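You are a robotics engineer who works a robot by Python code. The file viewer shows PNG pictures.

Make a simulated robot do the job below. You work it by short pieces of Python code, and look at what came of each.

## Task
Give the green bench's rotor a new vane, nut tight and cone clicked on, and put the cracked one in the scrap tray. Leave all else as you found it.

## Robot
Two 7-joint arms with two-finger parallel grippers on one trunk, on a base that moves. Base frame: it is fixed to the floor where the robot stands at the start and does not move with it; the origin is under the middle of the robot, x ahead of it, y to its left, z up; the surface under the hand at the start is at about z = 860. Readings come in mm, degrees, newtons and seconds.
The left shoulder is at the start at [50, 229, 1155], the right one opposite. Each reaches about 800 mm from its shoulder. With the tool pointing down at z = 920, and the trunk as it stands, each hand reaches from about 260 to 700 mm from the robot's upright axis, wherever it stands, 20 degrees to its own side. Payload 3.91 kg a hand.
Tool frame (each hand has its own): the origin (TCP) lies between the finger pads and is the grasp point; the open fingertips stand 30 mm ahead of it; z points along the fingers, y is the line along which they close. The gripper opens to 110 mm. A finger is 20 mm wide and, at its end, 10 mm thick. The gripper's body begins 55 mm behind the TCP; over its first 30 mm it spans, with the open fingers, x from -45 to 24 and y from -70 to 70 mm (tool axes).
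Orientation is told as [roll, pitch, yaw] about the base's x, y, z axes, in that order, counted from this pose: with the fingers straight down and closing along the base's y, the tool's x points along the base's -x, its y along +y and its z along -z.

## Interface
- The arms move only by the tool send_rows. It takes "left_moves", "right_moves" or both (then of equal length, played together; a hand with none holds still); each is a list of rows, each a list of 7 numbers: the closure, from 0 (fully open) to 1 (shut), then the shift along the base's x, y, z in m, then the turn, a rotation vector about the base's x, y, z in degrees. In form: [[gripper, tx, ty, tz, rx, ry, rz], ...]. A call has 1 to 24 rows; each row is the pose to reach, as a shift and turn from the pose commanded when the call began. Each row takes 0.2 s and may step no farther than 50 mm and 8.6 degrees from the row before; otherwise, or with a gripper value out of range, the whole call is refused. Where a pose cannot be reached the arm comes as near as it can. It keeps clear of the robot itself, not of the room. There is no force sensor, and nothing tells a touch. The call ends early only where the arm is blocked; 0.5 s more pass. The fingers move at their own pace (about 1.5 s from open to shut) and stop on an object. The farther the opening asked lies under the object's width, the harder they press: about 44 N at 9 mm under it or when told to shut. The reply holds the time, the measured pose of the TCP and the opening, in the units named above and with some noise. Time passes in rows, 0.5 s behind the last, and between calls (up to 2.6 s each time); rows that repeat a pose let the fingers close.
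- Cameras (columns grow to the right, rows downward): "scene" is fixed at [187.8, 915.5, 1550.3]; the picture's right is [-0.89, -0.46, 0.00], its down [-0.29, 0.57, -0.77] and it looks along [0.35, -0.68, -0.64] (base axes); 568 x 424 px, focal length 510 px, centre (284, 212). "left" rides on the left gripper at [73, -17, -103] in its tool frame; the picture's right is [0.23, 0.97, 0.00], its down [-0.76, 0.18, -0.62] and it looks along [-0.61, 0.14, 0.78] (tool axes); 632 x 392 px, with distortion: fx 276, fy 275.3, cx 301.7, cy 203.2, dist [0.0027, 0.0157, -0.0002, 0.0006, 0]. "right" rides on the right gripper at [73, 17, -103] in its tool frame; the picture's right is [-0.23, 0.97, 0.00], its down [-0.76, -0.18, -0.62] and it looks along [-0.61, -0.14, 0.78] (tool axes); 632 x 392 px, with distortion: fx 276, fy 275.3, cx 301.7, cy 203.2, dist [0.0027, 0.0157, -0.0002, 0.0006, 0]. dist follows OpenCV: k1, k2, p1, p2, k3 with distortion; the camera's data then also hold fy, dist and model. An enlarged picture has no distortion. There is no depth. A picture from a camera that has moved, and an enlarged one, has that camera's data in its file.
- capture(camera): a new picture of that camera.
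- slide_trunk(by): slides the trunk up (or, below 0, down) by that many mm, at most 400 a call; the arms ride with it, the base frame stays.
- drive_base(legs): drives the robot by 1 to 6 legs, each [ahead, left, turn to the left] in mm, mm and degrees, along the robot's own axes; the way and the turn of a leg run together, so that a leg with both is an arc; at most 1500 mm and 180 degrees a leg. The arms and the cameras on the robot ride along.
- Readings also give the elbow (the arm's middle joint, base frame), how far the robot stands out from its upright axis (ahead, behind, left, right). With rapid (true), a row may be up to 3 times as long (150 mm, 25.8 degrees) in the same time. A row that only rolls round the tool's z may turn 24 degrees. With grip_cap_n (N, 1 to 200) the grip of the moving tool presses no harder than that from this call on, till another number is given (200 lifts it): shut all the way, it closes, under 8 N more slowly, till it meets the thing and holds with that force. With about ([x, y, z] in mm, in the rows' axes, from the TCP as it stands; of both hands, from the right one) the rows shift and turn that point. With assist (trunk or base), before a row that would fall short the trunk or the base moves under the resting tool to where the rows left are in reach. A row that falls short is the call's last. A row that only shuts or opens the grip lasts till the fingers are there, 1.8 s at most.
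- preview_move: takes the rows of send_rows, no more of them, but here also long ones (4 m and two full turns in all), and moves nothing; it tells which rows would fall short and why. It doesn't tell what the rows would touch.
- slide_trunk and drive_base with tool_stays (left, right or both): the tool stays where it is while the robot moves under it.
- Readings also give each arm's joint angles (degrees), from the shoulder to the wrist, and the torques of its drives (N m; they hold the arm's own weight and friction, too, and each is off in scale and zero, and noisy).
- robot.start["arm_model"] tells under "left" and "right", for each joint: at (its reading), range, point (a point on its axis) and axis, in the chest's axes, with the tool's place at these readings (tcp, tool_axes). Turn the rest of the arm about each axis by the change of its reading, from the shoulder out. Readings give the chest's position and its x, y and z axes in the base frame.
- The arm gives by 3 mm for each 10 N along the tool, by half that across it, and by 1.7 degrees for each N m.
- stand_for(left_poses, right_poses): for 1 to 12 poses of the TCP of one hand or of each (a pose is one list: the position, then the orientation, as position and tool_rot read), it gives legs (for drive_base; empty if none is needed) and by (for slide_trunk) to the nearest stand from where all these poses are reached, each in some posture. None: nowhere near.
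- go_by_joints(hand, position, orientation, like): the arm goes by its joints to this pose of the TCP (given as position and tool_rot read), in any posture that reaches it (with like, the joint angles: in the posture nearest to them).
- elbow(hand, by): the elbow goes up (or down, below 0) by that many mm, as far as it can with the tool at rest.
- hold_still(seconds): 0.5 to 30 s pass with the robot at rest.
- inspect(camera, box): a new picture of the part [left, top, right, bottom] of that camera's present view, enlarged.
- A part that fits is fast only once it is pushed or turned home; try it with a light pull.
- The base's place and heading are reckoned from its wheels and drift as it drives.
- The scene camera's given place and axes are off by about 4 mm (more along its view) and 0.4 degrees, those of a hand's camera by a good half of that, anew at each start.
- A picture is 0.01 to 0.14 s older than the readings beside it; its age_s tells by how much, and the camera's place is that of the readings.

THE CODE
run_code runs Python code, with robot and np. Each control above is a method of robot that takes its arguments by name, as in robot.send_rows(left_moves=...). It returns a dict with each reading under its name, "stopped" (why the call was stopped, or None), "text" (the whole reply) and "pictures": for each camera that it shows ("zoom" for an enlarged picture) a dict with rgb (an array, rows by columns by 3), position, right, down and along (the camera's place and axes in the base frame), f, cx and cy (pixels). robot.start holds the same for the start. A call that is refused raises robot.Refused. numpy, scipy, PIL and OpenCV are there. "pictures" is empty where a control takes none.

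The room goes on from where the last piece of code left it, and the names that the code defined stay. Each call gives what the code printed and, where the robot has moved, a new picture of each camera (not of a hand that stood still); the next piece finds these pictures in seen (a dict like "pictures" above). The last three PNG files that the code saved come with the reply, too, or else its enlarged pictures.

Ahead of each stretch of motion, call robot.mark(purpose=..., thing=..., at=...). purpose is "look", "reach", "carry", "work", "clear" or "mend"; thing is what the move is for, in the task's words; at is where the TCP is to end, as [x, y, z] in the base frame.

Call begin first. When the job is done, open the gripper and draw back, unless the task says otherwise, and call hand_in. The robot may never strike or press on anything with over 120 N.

Request:
begin()

```text
The code runs in /workdir/runs/start0.
time_s: 0.0
left_position: [324.8, 355.7, 1117.1]
left_tool_rot: [0.0, 0.0, 0.0]
left_opening: 110.2
left_joint angles: [-0.1, 113.4, 18.1, 120.1, 119.1, -92.6, 34.7]
left_joint torques: [5.39, 8.41, 4.84, -1.82, 0.06, -0.08, -0.05]
left_elbow: [68.9, 510.7, 1285.4]
right_position: [415.4, 1.6, 1174.4]
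right_tool_rot: [-0.1, 0.0, 0.0]
right_opening: 109.7
right_joint angles: [108.4, 11.1, -74.7, 83.9, -73.0, 109.8, -101.8]
right_joint torques: [10.47, 1.06, 8.29, -1.3, 0.08, -0.03, 0.07]
right_elbow: [341.6, -268.5, 1254.2]
trunk travel left (down, up): [-375.0, 128.0]
robot x, y, heading: [-0.4, 1.2, -0.0]
stands out: [461.0, 295.0, 584.0, 334.0]
chest position: [-0.4, -1.0, 1155.4]
chest axes: [[1.0, 0.0, 0.0], [0.0, 1.0, 0.0], [0.0, 0.0, 1.0]]
at 0 s; pictures: scene, right, left
```

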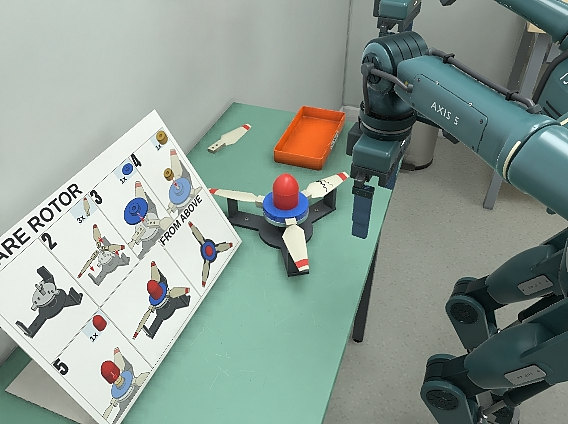

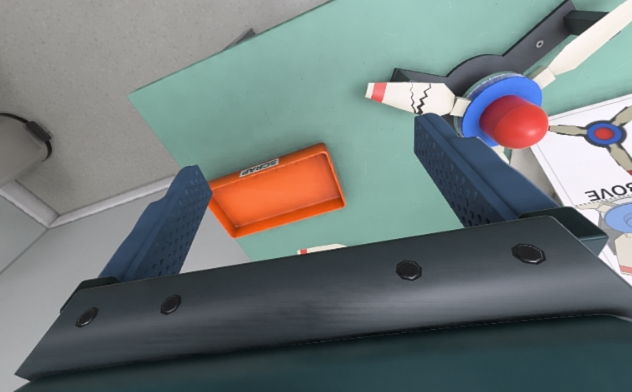

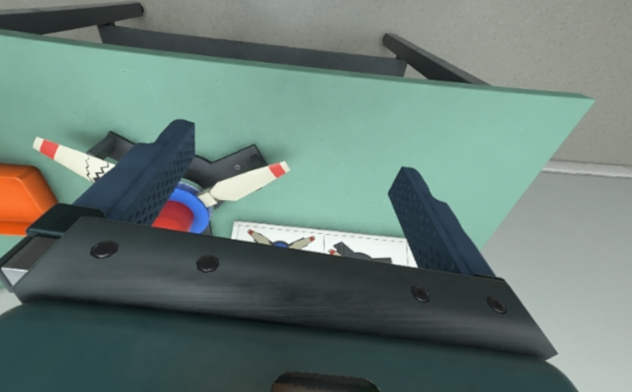

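```python
from PIL import Image
import cv2
print(robot.start.keys())
print(robot.start['arm_model'])
r=robot.inspect(camera='scene',box=[0,100,250,424])
Image.fromarray(r['pictures']['zoom']['rgb']).save('a.png')
print(r['text'])
r=robot.inspect(camera='scene',box=[190,150,370,290])
Image.fromarray(r['pictures']['zoom']['rgb']).save('b.png')
r=robot.inspect(camera='scene',box=[190,90,370,190])
Image.fromarray(r['pictures']['zoom']['rgb']).save('c.png')
```

```text
dict_keys(['stopped', 'text', 'time_s', 'left_position', 'left_tool_rot', 'left_opening', 'left_joint angles', 'left_joint torques', 'left_elbow', 'right_position', 'right_tool_rot', 'right_opening', 'right_joint angles', 'right_joint torques', 'right_elbow', 'trunk travel left (down, up)', 'robot x, y, heading', 'stands out', 'chest position', 'chest axes', 'pictures', 'arm_model'])
{'left': {'at': [-0.06, 113.42, 18.08, 120.15, 119.12, -92.6, 34.66], 'range': [[-66.0, 170.0], [-23.0, 147.0], [-147.0, 147.0], [2.0, 144.0], [-164.0, 164.0], [-115.0, 115.0], [-172.0, 172.0]], 'point': [[50.0, 164.6, 0.0], [50.0, 229.0, 0.0], [50.0, 314.3, 37.0], [69.2, 511.0, 128.9], [157.6, 471.1, 143.0], [325.3, 355.4, 152.3], [325.4, 355.4, 97.3]], 'axis': [[0.0, -1.0, 0.0], [1.0, 0.0, -0.0011], [-0.0004, -0.9176, -0.3975], [0.3093, 0.3779, -0.8727], [-0.8221, 0.5675, -0.0457], [-0.5681, -0.823, -0.0002], [-0.0003, 0.0, 1.0]], 'slides': [False, False, False, False, False, False, False], 'tcp': [325.4, 355.4, -37.7], 'tool_axes': [[-1.0, -0.0007, -0.0003], [-0.0007, 1.0, 0.0], [0.0003, 0.0, -1.0]]}, 'right': {'at': [108.36, 11.08, -74.74, 83.88, -73.03, 109.84, -101.77], 'range': [[-66.0, 170.0], [-23.0, 147.0], [-147.0, 147.0], [2.0, 144.0], [-164.0, 164.0], [-115.0, 115.0], [-172.0, 172.0]], 'point': [[50.0, -164.6, 0.0], [50.0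, -229.0, 0.0], [136.6, -246.9, 28.7], [340.6, -269.6, 102.0], [377.3, -187.1, 140.1], [416.5, 0.8, 209.3], [416.5, 0.8, 154.3]], 'axis': [[0.0, -1.0, 0.0], [0.315, 0.0, -0.9491], [0.9314, -0.1922, 0.3091], [-0.3519, -0.2583, 0.8997], [0.1919, 0.9208, 0.3395], [-0.979, 0.204, 0.0], [0.0, 0.0001, -1.0]], 'slides': [False, False, False, False, False, False, False], 'tcp': [416.5, 0.8, 19.3], 'tool_axes': [[-1.0, 0.0, 0.0], [0.0, 1.0, 0.0001], [0.0, 0.0001, -1.0]]}}
1.31 times; it has an f, cx and cy of its own
at 0 s; pictures: a.png, b.png, c.png
```

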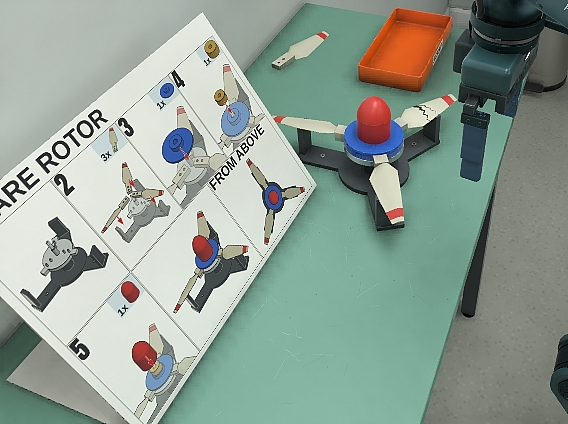

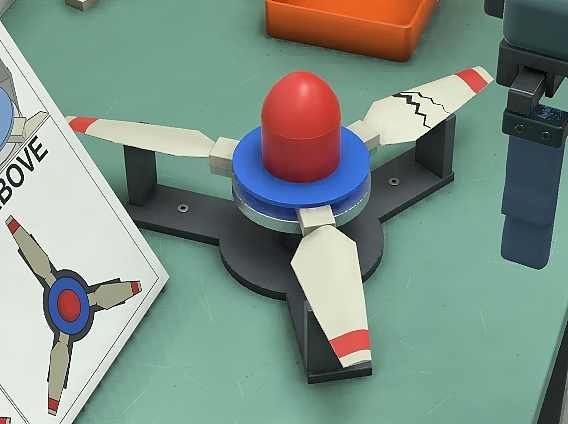

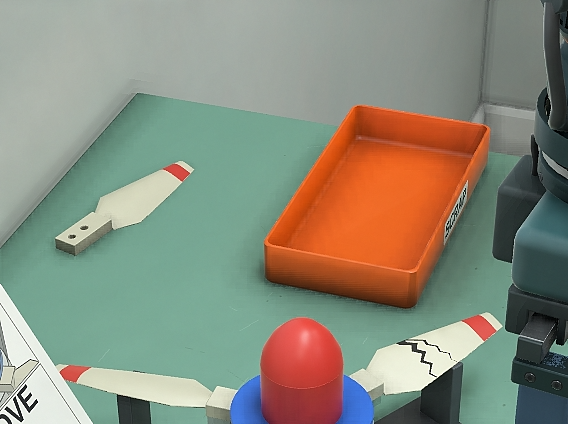

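```python
def zoom(cam,box,name=None,scale=None):
    r=robot.inspect(camera=cam,box=box)
    p=r['pictures']['zoom']
    if name:
        im=Image.fromarray(p['rgb'])
        if scale: im=im.resize((int(im.width*scale),int(im.height*scale)),Image.LANCZOS)
        im.save(name)
    return p
zoom('scene',[10,255,105,345],'a.png',1.8)
zoom('scene',[60,185,155,290],'b.png',1.8)
zoom('scene',[110,155,210,265],'c.png',1.8)
```

```text
at 0 s; pictures: a.png, b.png, c.png
```

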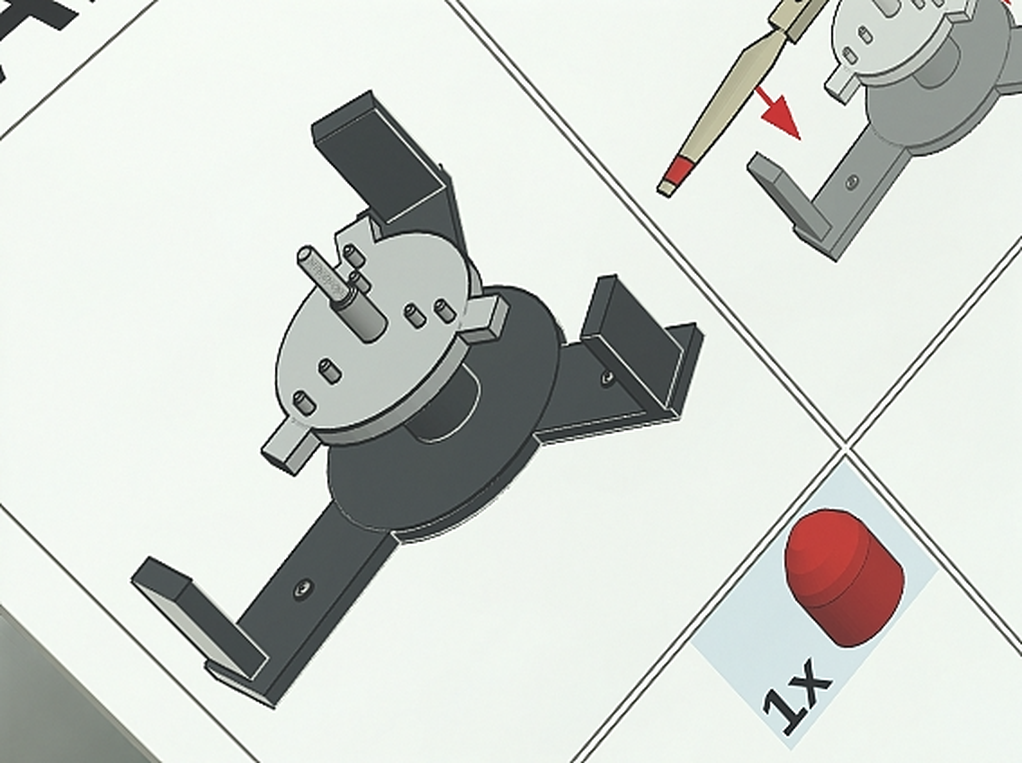

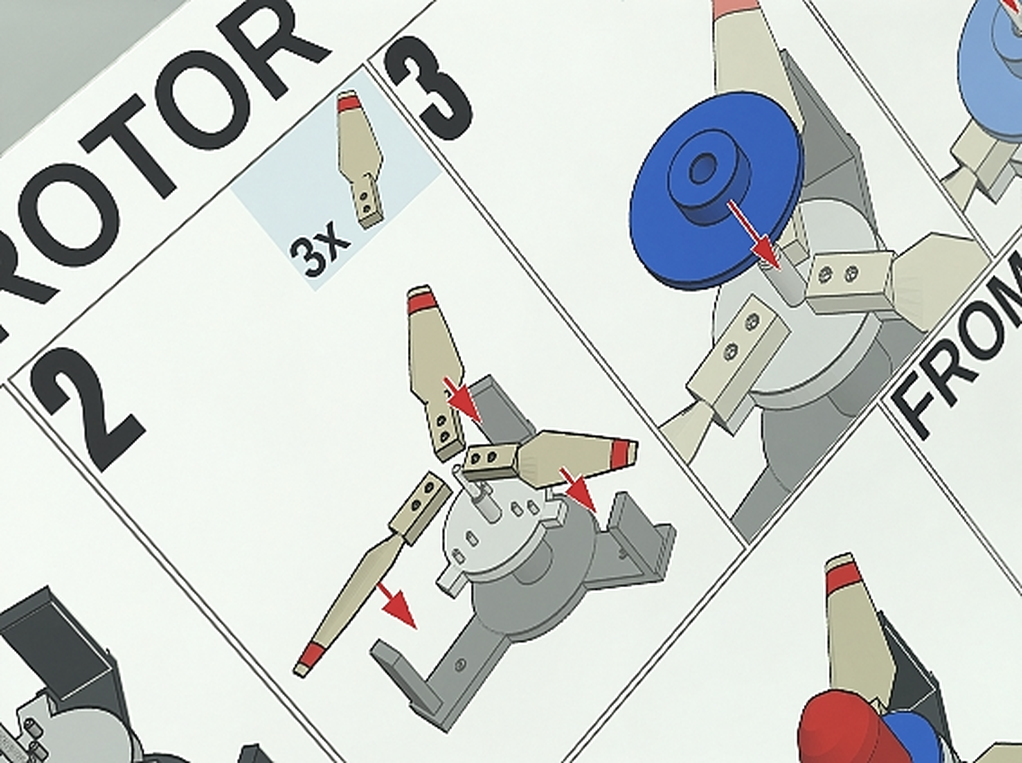

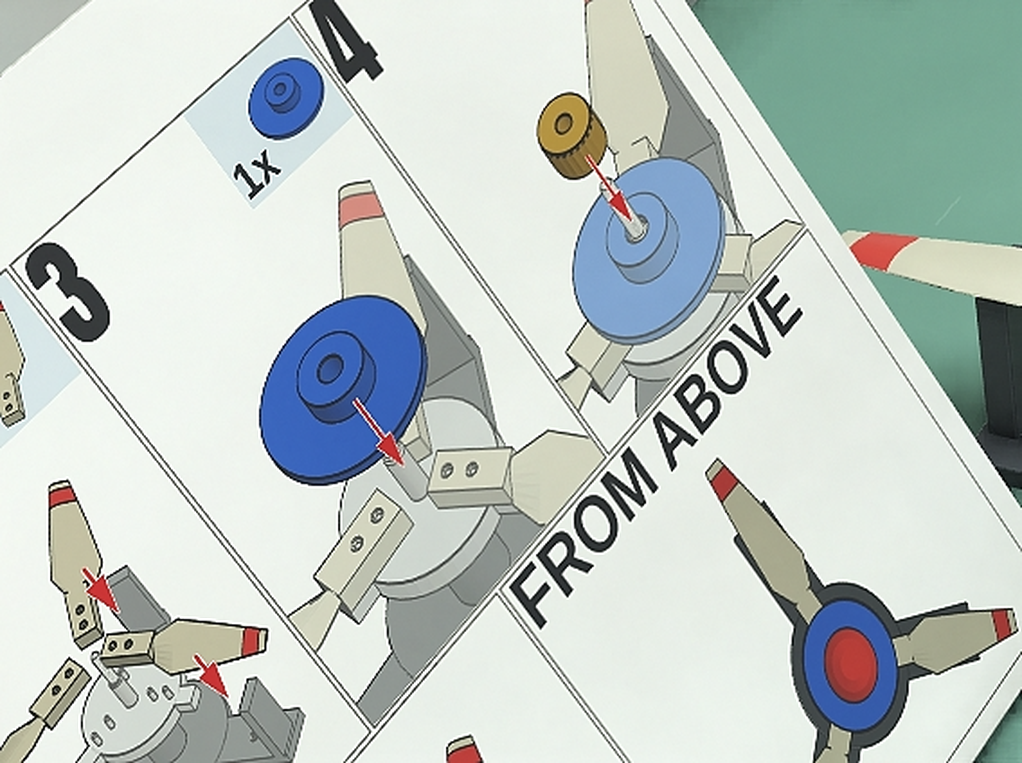

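```python
zoom('scene',[135,120,225,230],'a.png',1.8)
zoom('scene',[70,305,160,424],'b.png',1.8)
zoom('scene',[120,215,240,345],'c.png',1.8)
```

```text
at 0 s; pictures: a.png, b.png, c.png
```

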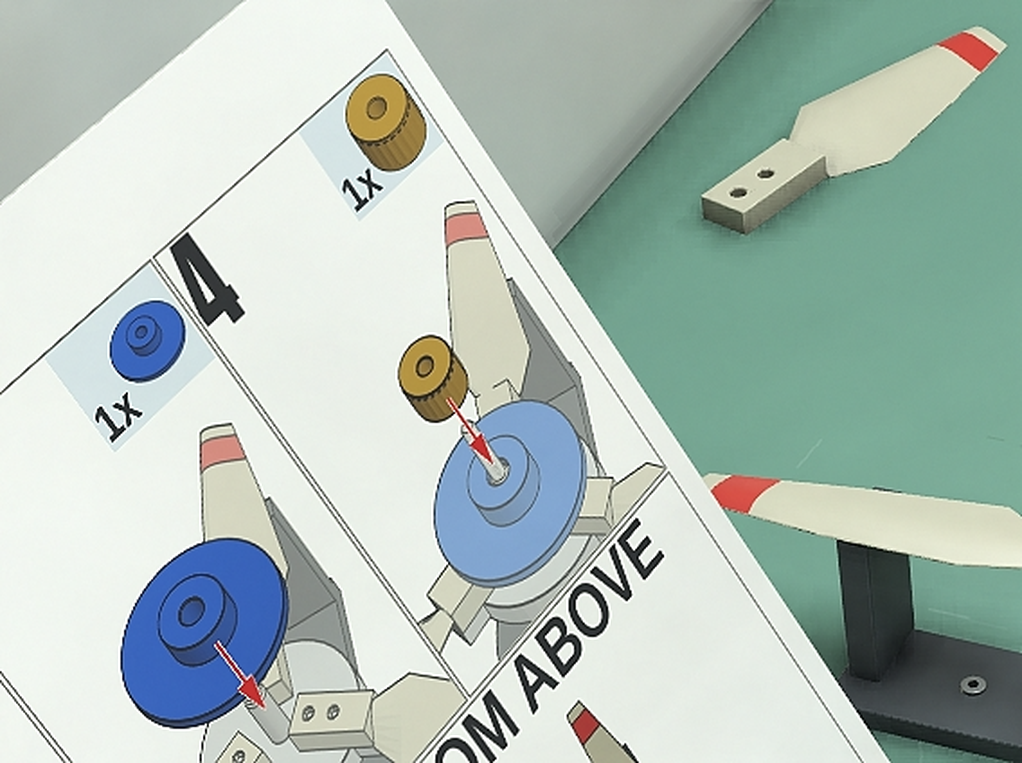

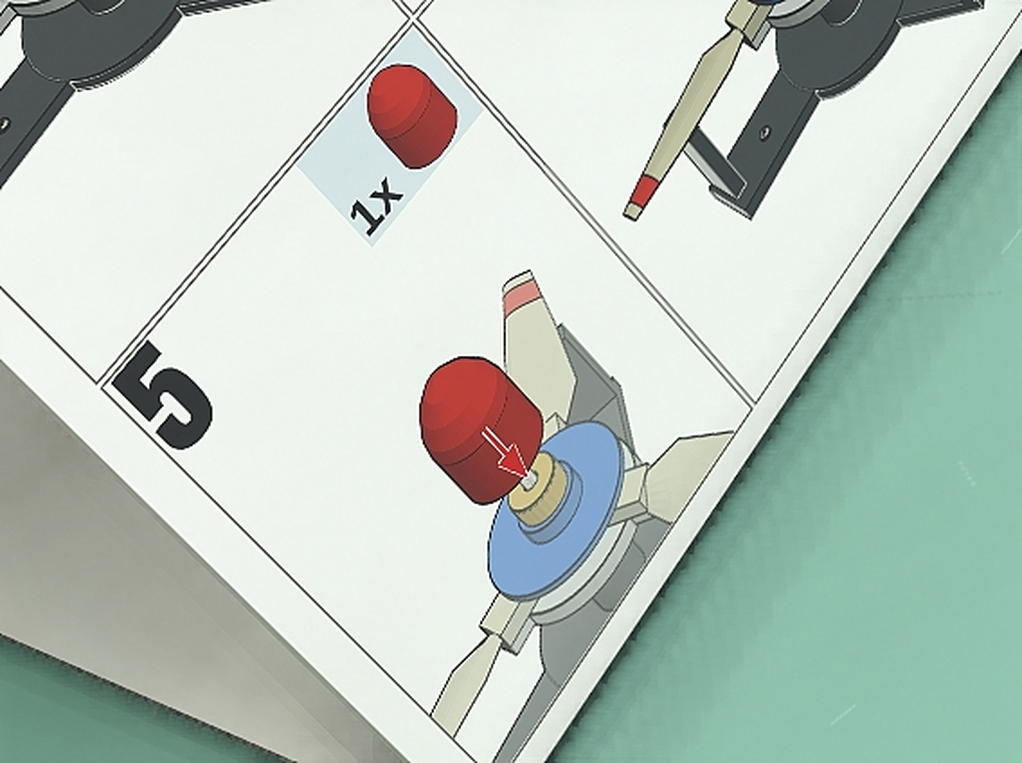

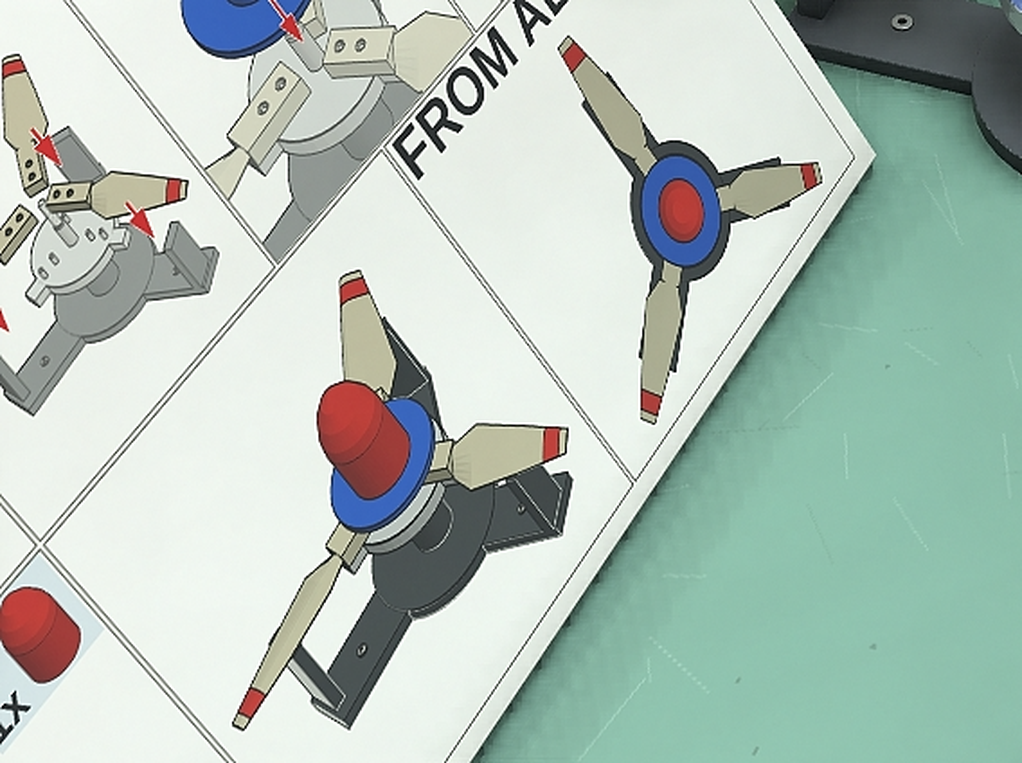

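```python
P0=robot.start['pictures']
for k,p in P0.items():
    print(k,{a:(b if a!='rgb' else b.shape) for a,b in p.items()})
zr=zoom('right',[340,0,632,200],'a.png',1.6)
zl=zoom('left',[0,100,320,280],'b.png',1.6)
zr2=zoom('right',[180,120,400,270],'c.png',1.6)
print({a:(b if a!='rgb' else b.shape) for a,b in zr.items()})
```

```text
scene {'position': array([ 187.8,  915.5, 1550.3]), 'right': array([-0.8899, -0.4562,  0.    ]), 'down': array([-0.293 ,  0.5715, -0.7665]), 'along': array([ 0.3497, -0.6821, -0.6422]), 'f': 509.6, 'cx': 284.0, 'cy': 212.0, 'age_s': 0.083, 'rgb': (424, 568, 3)}
right {'position': array([ 343.5,   16.3, 1276.5]), 'right': array([ 0.2261,  0.9741, -0.0011]), 'down': array([ 0.7616, -0.1761,  0.6237]), 'along': array([ 0.6073, -0.1419, -0.7817]), 'f': 276.0, 'cx': 301.7, 'cy': 203.2, 'fy': 275.3, 'dist': array([ 0.0027,  0.0157, -0.0002,  0.0006,  0.    ]), 'model': 'radial', 'age_s': 0.098, 'rgb': (392, 632, 3)}
left {'position': array([ 252.4,  338.3, 1219.7]), 'right': array([-2.268e-01,  9.740e-01, -5.000e-04]), 'down': array([0.7612, 0.1775, 0.6237]), 'along': array([ 0.6076,  0.1411, -0.7816]), 'f': 276.0, 'cx': 301.7, 'cy': 203.2, 'fy': 275.3, 'dist': array([ 0.0027,  0.0157, -0.0002,  0.0006,  0.    ]), 'model': 'radial', 'age_s': 0.084, 'rgb': (392, 632, 3)}
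{'position': array([ 343.5,   16.3, 1276.5]), 'right': array([ 0.2261,  0.9741, -0.0011]), 'down': array([ 0.7616, -0.1761,  0.6237]), 'along': array([ 0.6073, -0.1419, -0.7817]), 'f': 539.1, 'cx': -11.4, 'cy': 395.1, 'age_s': 0.098, 'rgb': (389, 632, 3)}
at 0 s; pictures: a.png, b.png, c.png
```

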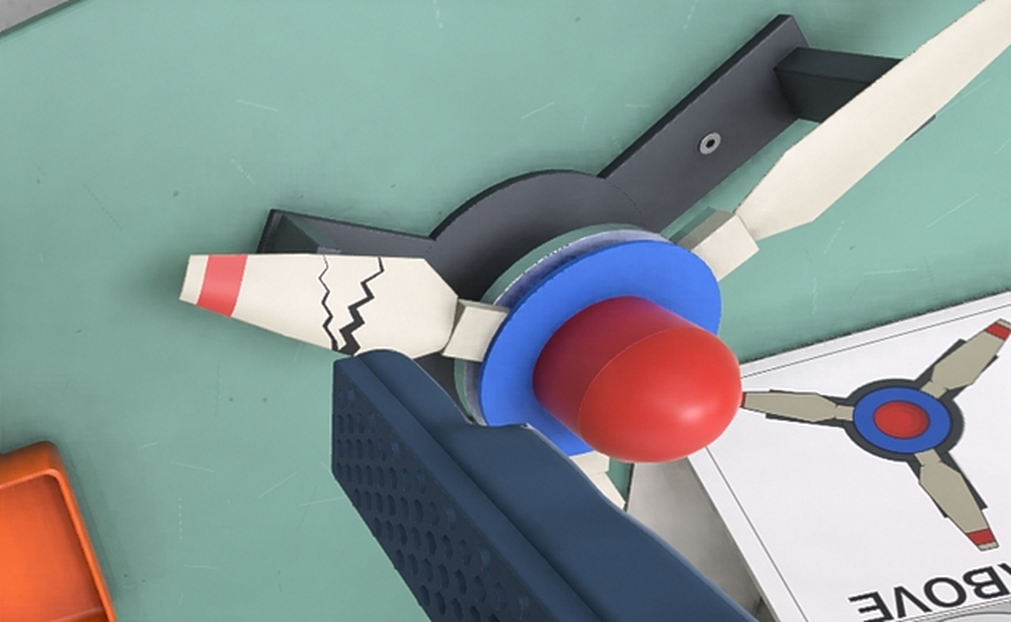

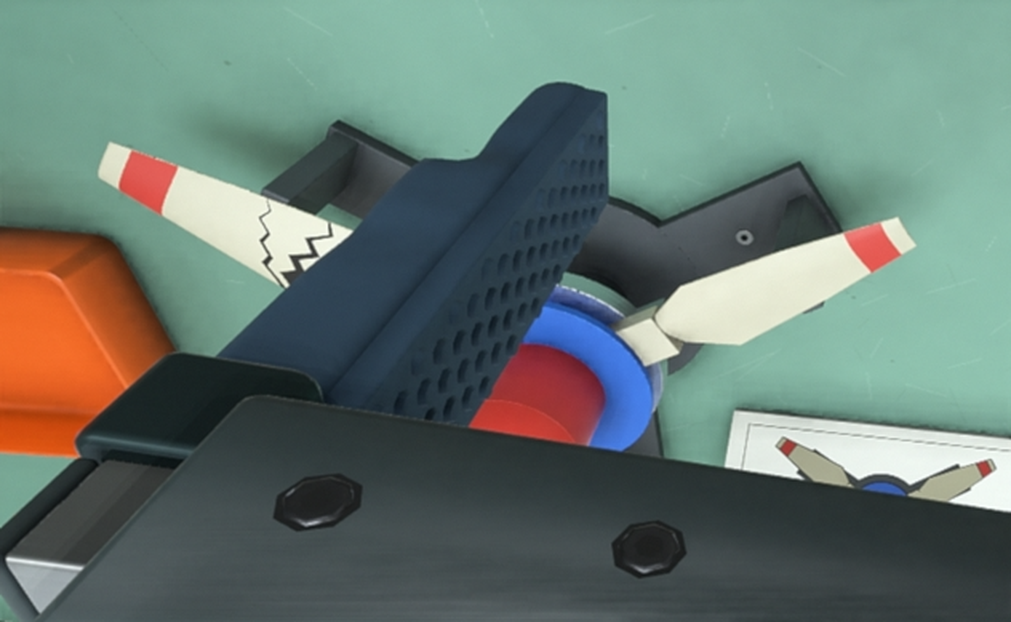

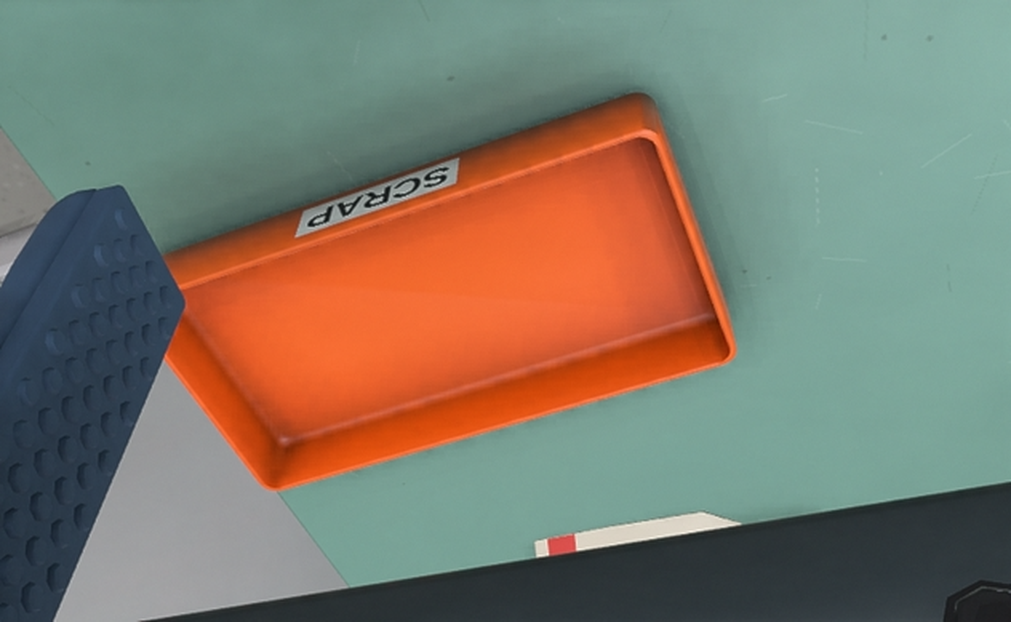

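```python
from scipy.spatial.transform import Rotation as Rot
from scipy.optimize import least_squares
from PIL import ImageDraw
np.set_printoptions(precision=2,suppress=True,linewidth=150)
def ray(p,u,v):
    if 'dist' in p and p.get('dist') is not None:
        K=np.array([[p['f'],0,p['cx']],[0,p.get('fy',p['f']),p['cy']],[0,0,1]])
        x,y=cv2.undistortPoints(np.array([[[u,v]]],float),K,np.array(p['dist']))[0,0]
    else:
        x=(u-p['cx'])/p['f'];y=(v-p['cy'])/p.get('fy',p['f'])
    d=np.array(p['along'])+x*np.array(p['right'])+y*np.array(p['down'])
    return np.array(p['position'],float),d/np.linalg.norm(d)
def onz(p,u,v,z):
    o,d=ray(p,u,v);return o+d*(z-o[2])/d[2]
def proj(p,X):
    X=np.atleast_2d(X)-np.array(p['position'])
    c=np.stack([X@np.array(p['right']),X@np.array(p['down']),X@np.array(p['along'])],1)
    x=c[:,0]/c[:,2];y=c[:,1]/c[:,2]
    if 'dist' in p and p.get('dist') is not None:
        k1,k2,p1,p2,k3=p['dist'];r2=x*x+y*y;k=1+k1*r2+k2*r2**2+k3*r2**3
        x,y=x*k+2*p1*x*y+p2*(r2+2*x*x),y*k+p1*(r2+2*y*y)+2*p2*x*y
    return np.squeeze(np.stack([p['cx']+p['f']*x,p['cy']+p.get('fy',p['f'])*y],1))
def tri(*obs):
    A=np.zeros((3,3));b=np.zeros(3);rs=[]
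    for p,u,v in obs:
        o,d=ray(p,u,v);M=np.eye(3)-np.outer(d,d);A+=M;b+=M@o;rs.append((o,M))
    X=np.linalg.solve(A,b)
    return X,[round(float(np.linalg.norm(M@(X-o))),2) for o,M in rs]
def save(p,name,scale=1.6,pts=None,lines=None,grid=False):
    im=Image.fromarray(p['rgb']);im=im.resize((int(round(im.width*scale)),int(round(im.height*scale))),Image.LANCZOS)
    d=ImageDraw.Draw(im)
    if pts is not None:
        for q in np.atleast_2d(proj(p,np.array(pts))):
            u,v=(q+0.5)*scale-0.5
            d.line([u-4,v,u+4,v],fill=(255,0,255));d.line([u,v-4,u,v+4],fill=(255,0,255))
    if lines is not None:
        for L in lines:
            q=(np.atleast_2d(proj(p,np.array(L)))+0.5)*scale-0.5
            d.line([tuple(a) for a in q],fill=(255,255,0),width=1)
    im.save(name)
def S(p,u,v,s=1.6): return (p,(u+0.5)/s-0.5,(v+0.5)/s-0.5)
zs=zoom('scene',[200,160,360,280])
save(zs,'a.png',1.8)
zs2=zoom('scene',[195,100,290,171]); save(zs2,'b.png',1.8)
print(zs['f'],zs['cx'],zs['cy'],zs['rgb'].shape)
```

```text
1800.5 298.1 183.7 (424, 568, 3)
at 0 s; pictures: a.png, b.png
```

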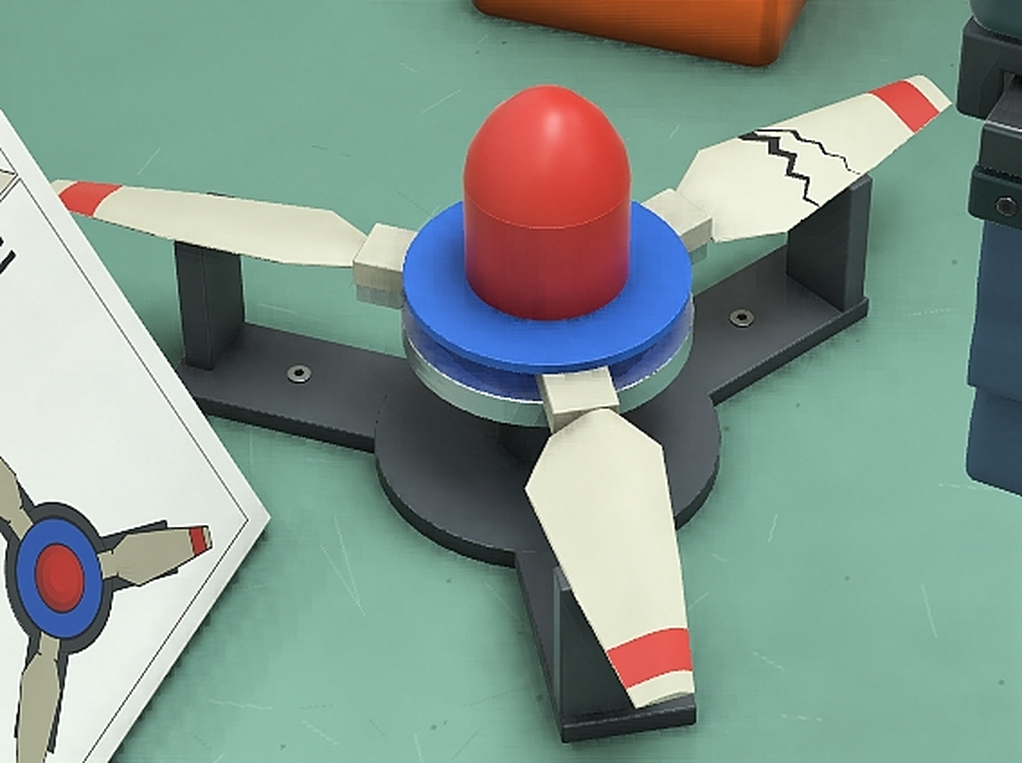

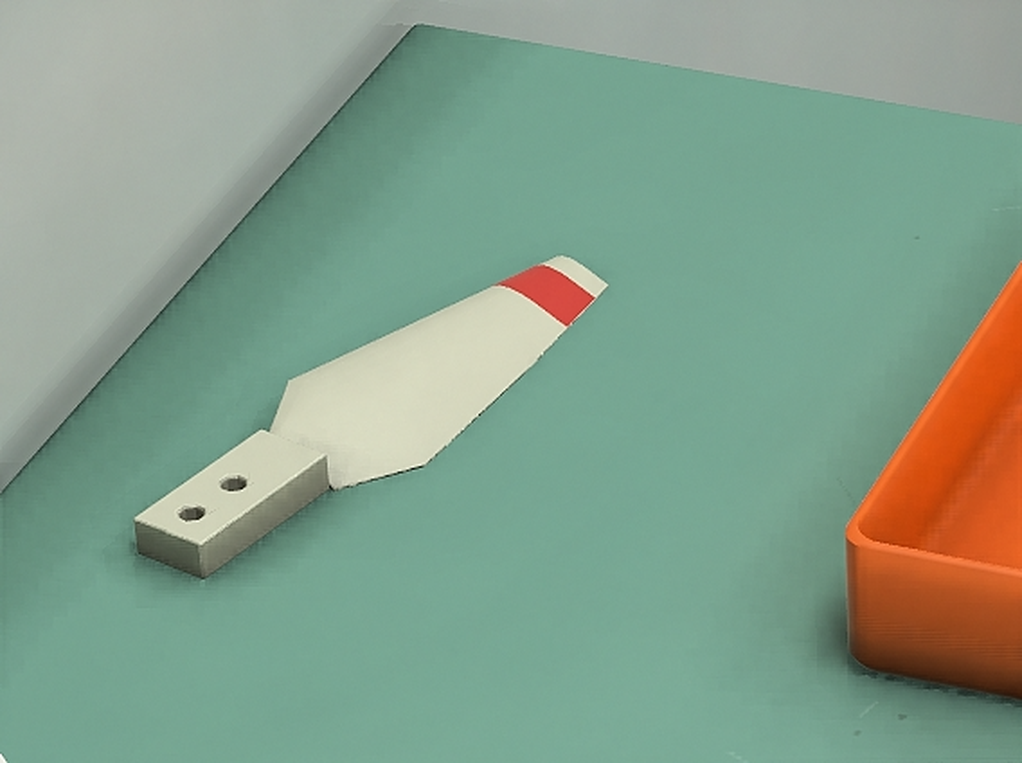

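```python
print('ctipA',tri(S(zr,191,256),S(zl,110,143),S(zs,951,103,1.8)))
print('ctipB',tri(S(zr,180,297),S(zl,98,177),S(zs,921,75,1.8)))
print('screwL',tri(S(zr,710,143),S(zl,744,237)))
print('LtipA',tri(S(zl,897,218),S(zs,694,692,1.8)))
print('LtipB',tri(S(zl,916,245),S(zs,637,707,1.8)))
print('stand corner L',tri(S(zr,781,15),S(zl,800,162),S(zs,696,722,1.8)))
print('root corner cracked',tri(S(zr,466,305),S(zs,712,217,1.8)))
print('root corner cracked2',tri(S(zr,443,355),S(zs,672,189,1.8)))
print('root corner L',tri(S(zr,731,216),S(zs,617,403,1.8)))
print('root corner L2',tri(S(zr,759,250),S(zs,554,411,1.8),S(zl,677,352)))
print('cone top',tri(S(zr,690,404),S(zs,547,95,1.8)))
print('tray',tri(S(zr2,648,133),(P0['scene'],323.0,158.0)))
for uv in [(136,553),(203,577),(329,487),(607,286),(560,256)]:
    print(uv,onz(*S(zs2,*uv,1.8),860))
for uv in [(648,133),(733,357),(272,489)]: print(onz(*S(zr2,*uv),895))
```

```text
ctipA (array([459.81,  74.35, 918.  ]), [4.02, 2.44, 4.33])
ctipB (array([473.48,  68.24, 921.15]), [3.85, 2.52, 4.1])
screwL (array([474.77, 293.71, 874.  ]), [1.73, 1.73])
LtipA (array([426.98, 356.84, 915.98]), [0.32, 0.32])
LtipB (array([439.04, 366.73, 913.44]), [0.15, 0.15])
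stand corner L (array([439.67, 315.98, 860.08]), [4.2, 3.2, 3.33])
root corner cracked (array([500.48, 179.34, 925.85]), [3.53, 3.53])
root corner cracked2 (array([518.65, 172.06, 926.09]), [2.61, 2.61])
root corner L (array([488.07, 272.4 , 926.25]), [3.44, 3.44])
root corner L2 (array([502.56, 282.37, 928.61]), [3.76, 3.87, 3.74])
cone top (array([529.47, 230.36, 992.35]), [7.42, 7.42])
tray (array([552.92,   3.69, 891.69]), [1.69, 1.69])
(136, 553) [836.69  61.67 860.  ]
(203, 577) [817.61  63.02 860.  ]
(329, 487) [812.3   17.87 860.  ]
(607, 286) [800.25 -90.56 860.  ]
(560, 256) [817.82 -97.79 860.  ]
[549.22   3.81 895.  ]
[663.22  20.48 895.  ]
[ 694.39 -203.1   895.  ]
at 0 s; pictures: none, as the robot has not moved
```

```python
sc=P0['scene']
for uv in [(325,423),(352,320),(380,215),(234,102),(241,243),(122,423),(5,391)]:
    print(uv,onz(sc,*uv,860))
L=P0['left'];R=P0['right']
for uv in [(0,29),(300,60),(594,98),(484,246),(232,222),(405,238)]: print('L',uv,onz(L,*uv,860))
for uv in [(128,93),(330,0),(180,168),(255,262)]: print('R',uv,onz(R,*uv,860))
for uv in [(140,9),(388,40),(100,28),(405,62)]: print('L floor',uv,onz(L,*uv,0))
print('leg scene',onz(sc,358,340,0))
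print('board top corner',tri((sc,155,110),(sc,155,110.1)) if 0 else ray(sc,155,110))
print(robot.stand_for(right_poses=[[825,30,890,0,0,83],[532,228,1000,0,0,0],[620,-100,950,0,0,70]]))
print(robot.stand_for(left_poses=[[825,30,890,0,0,-97],[532,228,1000,0,0,0],[620,-100,950,0,0,-70]]))
print(robot.stand_for(right_poses=[[825,30,890,0,0,83]]))
zz=zoom('scene',[330,200,568,424]);save(zz,'a.png',1.6)
zz=zoom('left',[0,0,632,130]);save(zz,'b.png',1.6)
```

```text
(325, 423) [300.59 568.63 860.  ]
(352, 320) [332.66 382.01 860.  ]
(380, 215) [380.29  99.29 860.  ]
(234, 102) [ 912.14 -185.95  860.  ]
(241, 243) [595.64 305.36 860.  ]
(122, 423) [555.61 699.36 860.  ]
(5, 391) [743.71 740.1  860.  ]
L (0, 29) [370.95  30.38 860.  ]
L (300, 60) [322.02 352.24 860.  ]
L (594, 98) [284.66 720.93 860.  ]
L (484, 246) [554.91 762.49 860.  ]
L (232, 222) [601.4  293.12 860.  ]
L (405, 238) [569.09 608.21 860.  ]
R (128, 93) [ 409.33 -259.59  860.  ]
R (330, 0) [367.66  45.25 860.  ]
R (180, 168) [ 542.05 -249.17  860.  ]
R (255, 262) [ 813.59 -204.95  860.  ]
L floor (140, 9) [ 461.76 -210.14    0.  ]
L floor (388, 40) [345.89 698.19   0.  ]
L floor (100, 28) [ 558.17 -360.95    0.  ]
L floor (405, 62) [401.41 796.38   0.  ]
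leg scene [ 460.6  -207.76    0.  ]
board top corner (array([ 187.8,  915.5, 1550.3]), array([ 0.6 , -0.65, -0.47]))
{'stopped': None, 'text': 'legs: [[75.0, 75.0, 0.0], [0.0, 0.0, 60.0]]\nby: 0.0', 'legs': [[75.0, 75.0, 0.0], [0.0, 0.0, 60.0]], 'by': 0.0, 'pictures': {}}
{'stopped': None, 'text': 'legs: [[75.0, 0.0, 0.0], [0.0, 0.0, -60.0]]\nby: 0.0', 'legs': [[75.0, 0.0, 0.0], [0.0, 0.0, -60.0]], 'by': 0.0, 'pictures': {}}
{'stopped': None, 'text': 'legs: [[75.0, 75.0, 0.0], [0.0, 0.0, 60.0]]\nby: 0.0', 'legs': [[75.0, 75.0, 0.0], [0.0, 0.0, 60.0]], 'by': 0.0, 'pictures': {}}
at 0 s; pictures: scene, a.png, b.png
```

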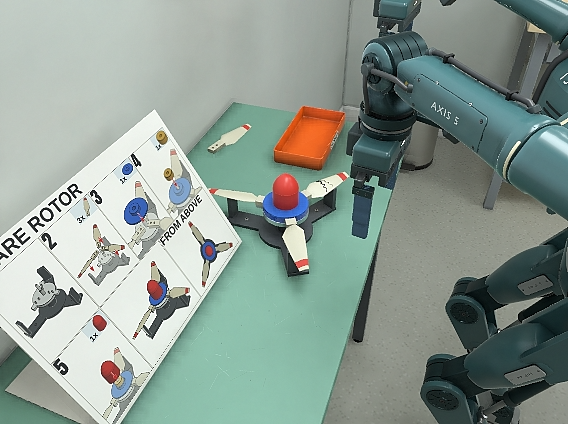

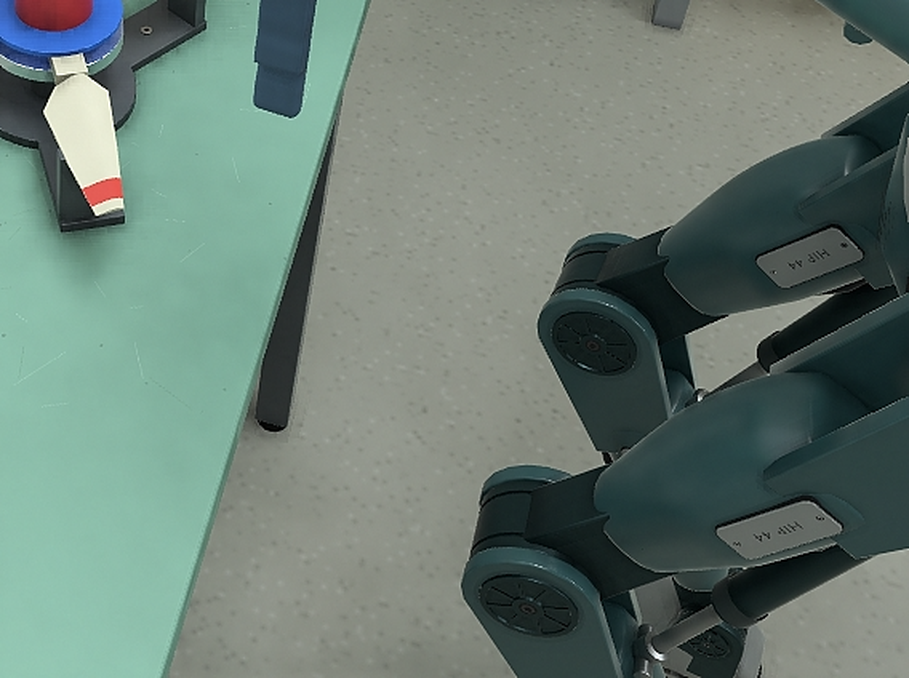

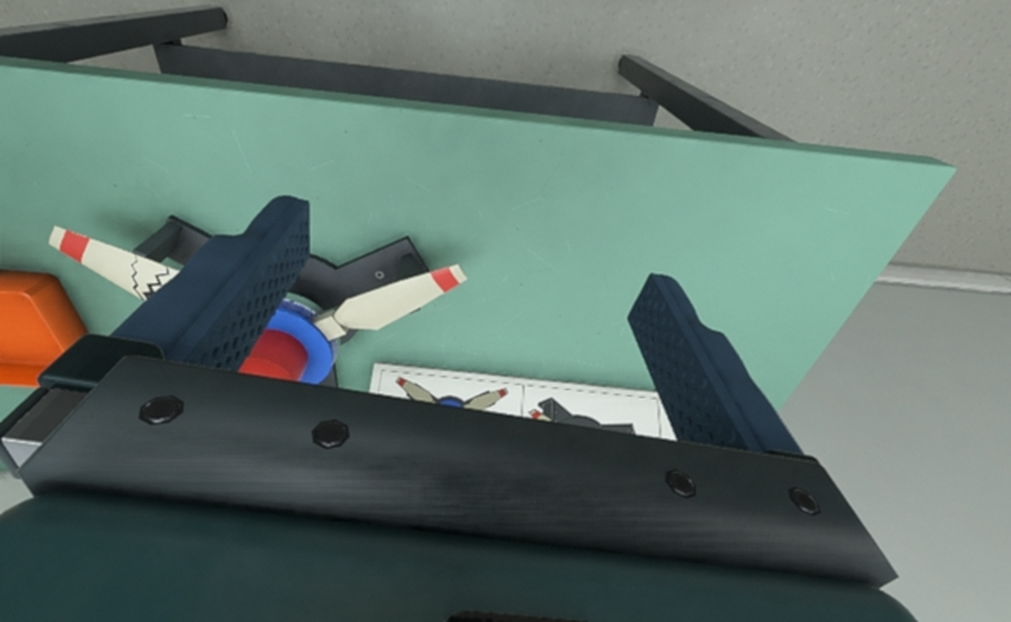

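```python
za=zoom('left',[500,110,632,230]);save(za,'a.png',1.6)
zb=zoom('right',[0,130,220,270]);save(zb,'b.png',1.6)
zc=zoom('scene',[300,40,460,200]);save(zc,'c.png',1.6)
for uv in [(418,24),(0,492),(1020,122)]: print(onz(*S(zs2,*uv,1.8),860))
print(onz(sc,0,352,860),onz(sc,17,346,860))
```

```text
[ 912.03 -184.66  860.  ]
[879.16  54.55 860.  ]
[ 746.86 -210.06  860.  ]
[807.17 696.25 860.  ] [792.33 675.95 860.  ]
at 0 s; pictures: a.png, b.png, c.png
```

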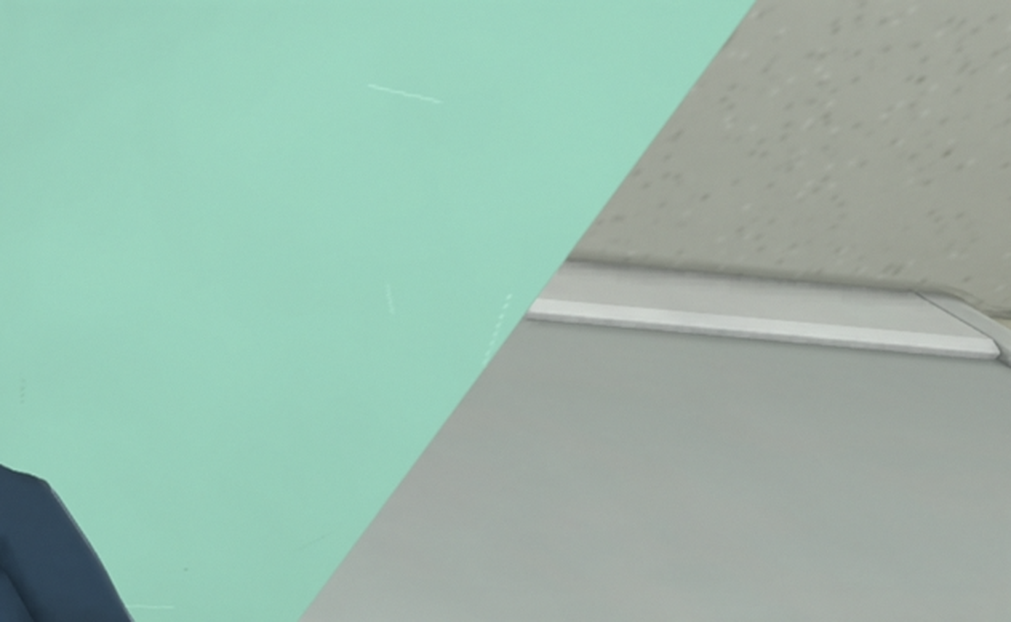

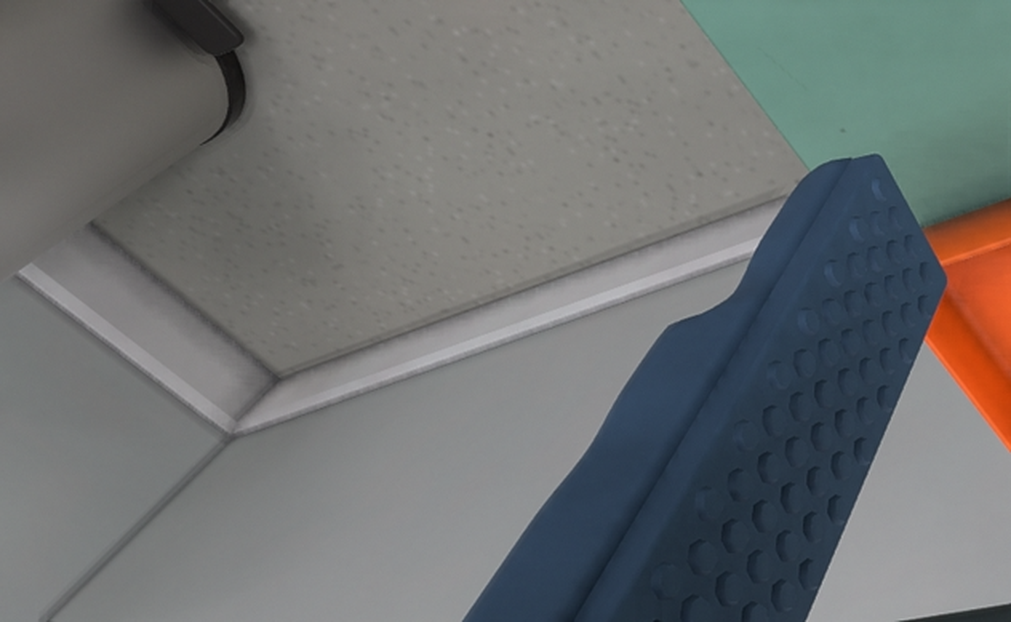

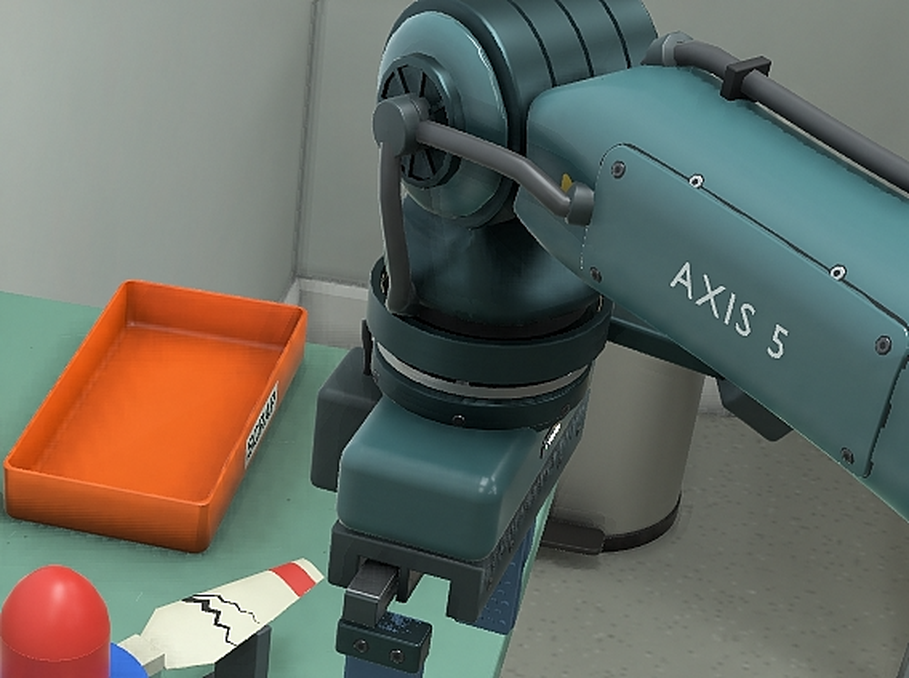

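```python
a=[onz(*S(za,*uv),0) for uv in [(568,260),(915,291)]]
b=[onz(*S(zb,*uv),0) for uv in [(278,378),(785,194)]]
print(a,b)
print(tri(S(zb,235,434),S(zc,297,277)))
print(tri(S(zb,232,426),S(zc,299,281)))
for h in (80,100):
  print([onz(*S(za,*uv),h) for uv in [(527,319),(997,360)]],[onz(*S(zb,*uv),h) for uv in [(235,434),(750,258)]])
import inspect as _i
print([m for m in dir(robot) if not m.startswith('_')])
```

```text
[array([ 652.79, 1692.78,    0.  ]), array([ 605.06, 2049.46,    0.  ])] [array([ 1093.68, -1668.73,     0.  ]), array([ 979.17, -835.8 ,    0.  ])]
(array([ 1142.55, -1739.84,    51.03]), [4.36, 4.36])
(array([ 1144.13, -1760.88,    32.21]), [7.16, 7.16])
[array([ 687.98, 1614.53,   80.  ]), array([ 625.8 , 2081.47,   80.  ])] [array([ 1118.6 , -1694.83,    80.  ]), array([1012. , -868.6,   80. ])]
[array([ 680.33, 1592.13,  100.  ]), array([ 619.25, 2050.88,  100.  ])] [array([ 1105.64, -1666.23,   100.  ]), array([1000.83, -853.81,  100.  ])]
['Refused', 'start']
at 0 s; pictures: none, as the robot has not moved
```

```python
def at_y(p,u,v,y):
    o,d=ray(p,u,v);return o+d*(y-o[1])/d[1]
for y in (120,150,180,210,240): print('Lknee',at_y(*S(zz if 0 else zoom('scene',[330,200,568,424]),527,608),y))
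zk=zoom('scene',[330,200,568,424])
for y in (-30,-60,-90,-120): print('Rknee',at_y(*S(zk,592,345),y))
print(onz(sc,420,420,0),onz(sc,505,405,0))
# gripper housing from the hand camera, in tool frame
def toolR(rpy):
    return Rot.from_euler('xyz',rpy,degrees=True).as_matrix()@np.diag([-1,1,-1.])
def intool(p,pos,rpy):
    Rm=toolR(rpy);q=dict(p)
    q['position']=Rm.T@(np.array(p['position'])-pos)
    for k in('right','down','along'):q[k]=Rm.T@np.array(p[k])
    return q
Rt=intool(R,np.array(robot.start['right_position']),robot.start['right_tool_rot'])
print(Rt['position'],Rt['right'],Rt['down'],Rt['along'])
for uv in [(85,283),(556,218),(16,376),(630,297)]:
    o,d=ray(Rt,*uv);print(uv,onz(Rt,*uv,-55),o+d*(24-o[0])/d[0])
for uv in [(198,166),(212,193),(415,118),(414,150)]: print(uv,onz(Rt,*uv,30))
```

```text
Lknee [143.04 120.   346.35]
Lknee [144.73 150.   391.76]
Lknee [146.42 180.   437.16]
Lknee [148.11 210.   482.56]
Lknee [149.79 240.   527.97]
Rknee [159.28 -30.   517.93]
Rknee [158.37 -60.   485.18]
Rknee [157.47 -90.   452.42]
Rknee [ 156.57 -120.    419.66]
[175.81 -10.7   -0.  ] [ -56.91 -187.59   -0.  ]
[  71.9    14.52 -102.13] [-0.23  0.97 -0.  ] [-0.76 -0.18 -0.62] [-0.61 -0.14  0.78]
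(85, 283) [ 21.1  -59.74 -55.  ] [ 24.   -55.5  -57.69]
(556, 218) [ 18.17  60.79 -55.  ] [ 24.    55.77 -60.11]
(16, 376) [ -26.7  -128.77  -55.  ] [ 24.   -55.09 -79.23]
(630, 297) [-19.45  89.59 -55.  ] [ 24.    53.88 -77.41]
(198, 166) [  7.92 -59.07  30.  ]
(212, 193) [-11.06 -59.41  30.  ]
(415, 118) [ 8.86 56.96 30.  ]
(414, 150) [-9.   56.88 30.  ]
at 0 s; pictures: 028_zoom.png, 029_zoom.png, 030_zoom.png
```

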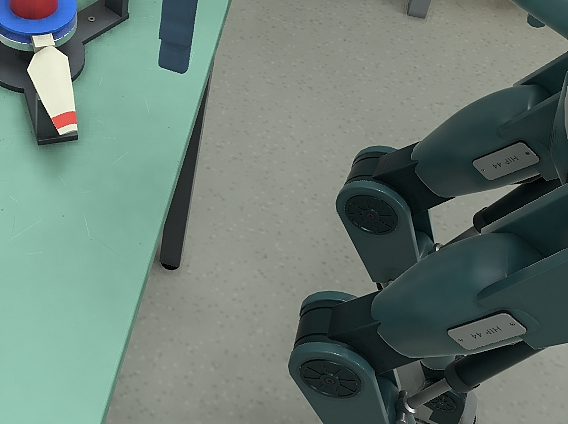

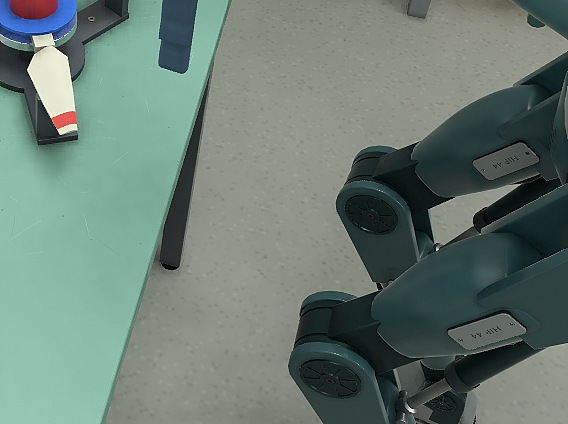

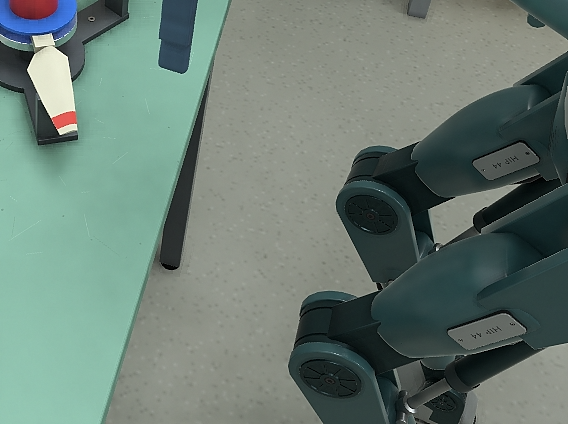

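```python
for i in range(5):
    r=robot.capture(camera='left')
    p=r['pictures']['left']
    print([k for k in r.keys()] if i==0 else '', p['position'],p['along'].round(4).tolist(),r.get('left_position'))
print(r['text'])
r=robot.preview_move(left_moves=[[0.3,0.207,-0.128,-0.08,0,0,0]])
print(r['text']);print(r.keys())
```

```text
['stopped', 'text', 'taken', 'pictures'] [ 252.4  338.3 1219.7] [0.6076, 0.1411, -0.7816] None
 [ 252.4  338.3 1219.7] [0.6076, 0.1411, -0.7816] None
 [ 252.4  338.3 1219.7] [0.6076, 0.1411, -0.7816] None
 [ 252.4  338.3 1219.7] [0.6076, 0.1411, -0.7816] None
 [ 252.4  338.3 1219.7] [0.6076, 0.1411, -0.7816] None
taken
every row is in reach
dict_keys(['stopped', 'text', 'every row is in reach', 'pictures'])
at 0 s; pictures: scene
```

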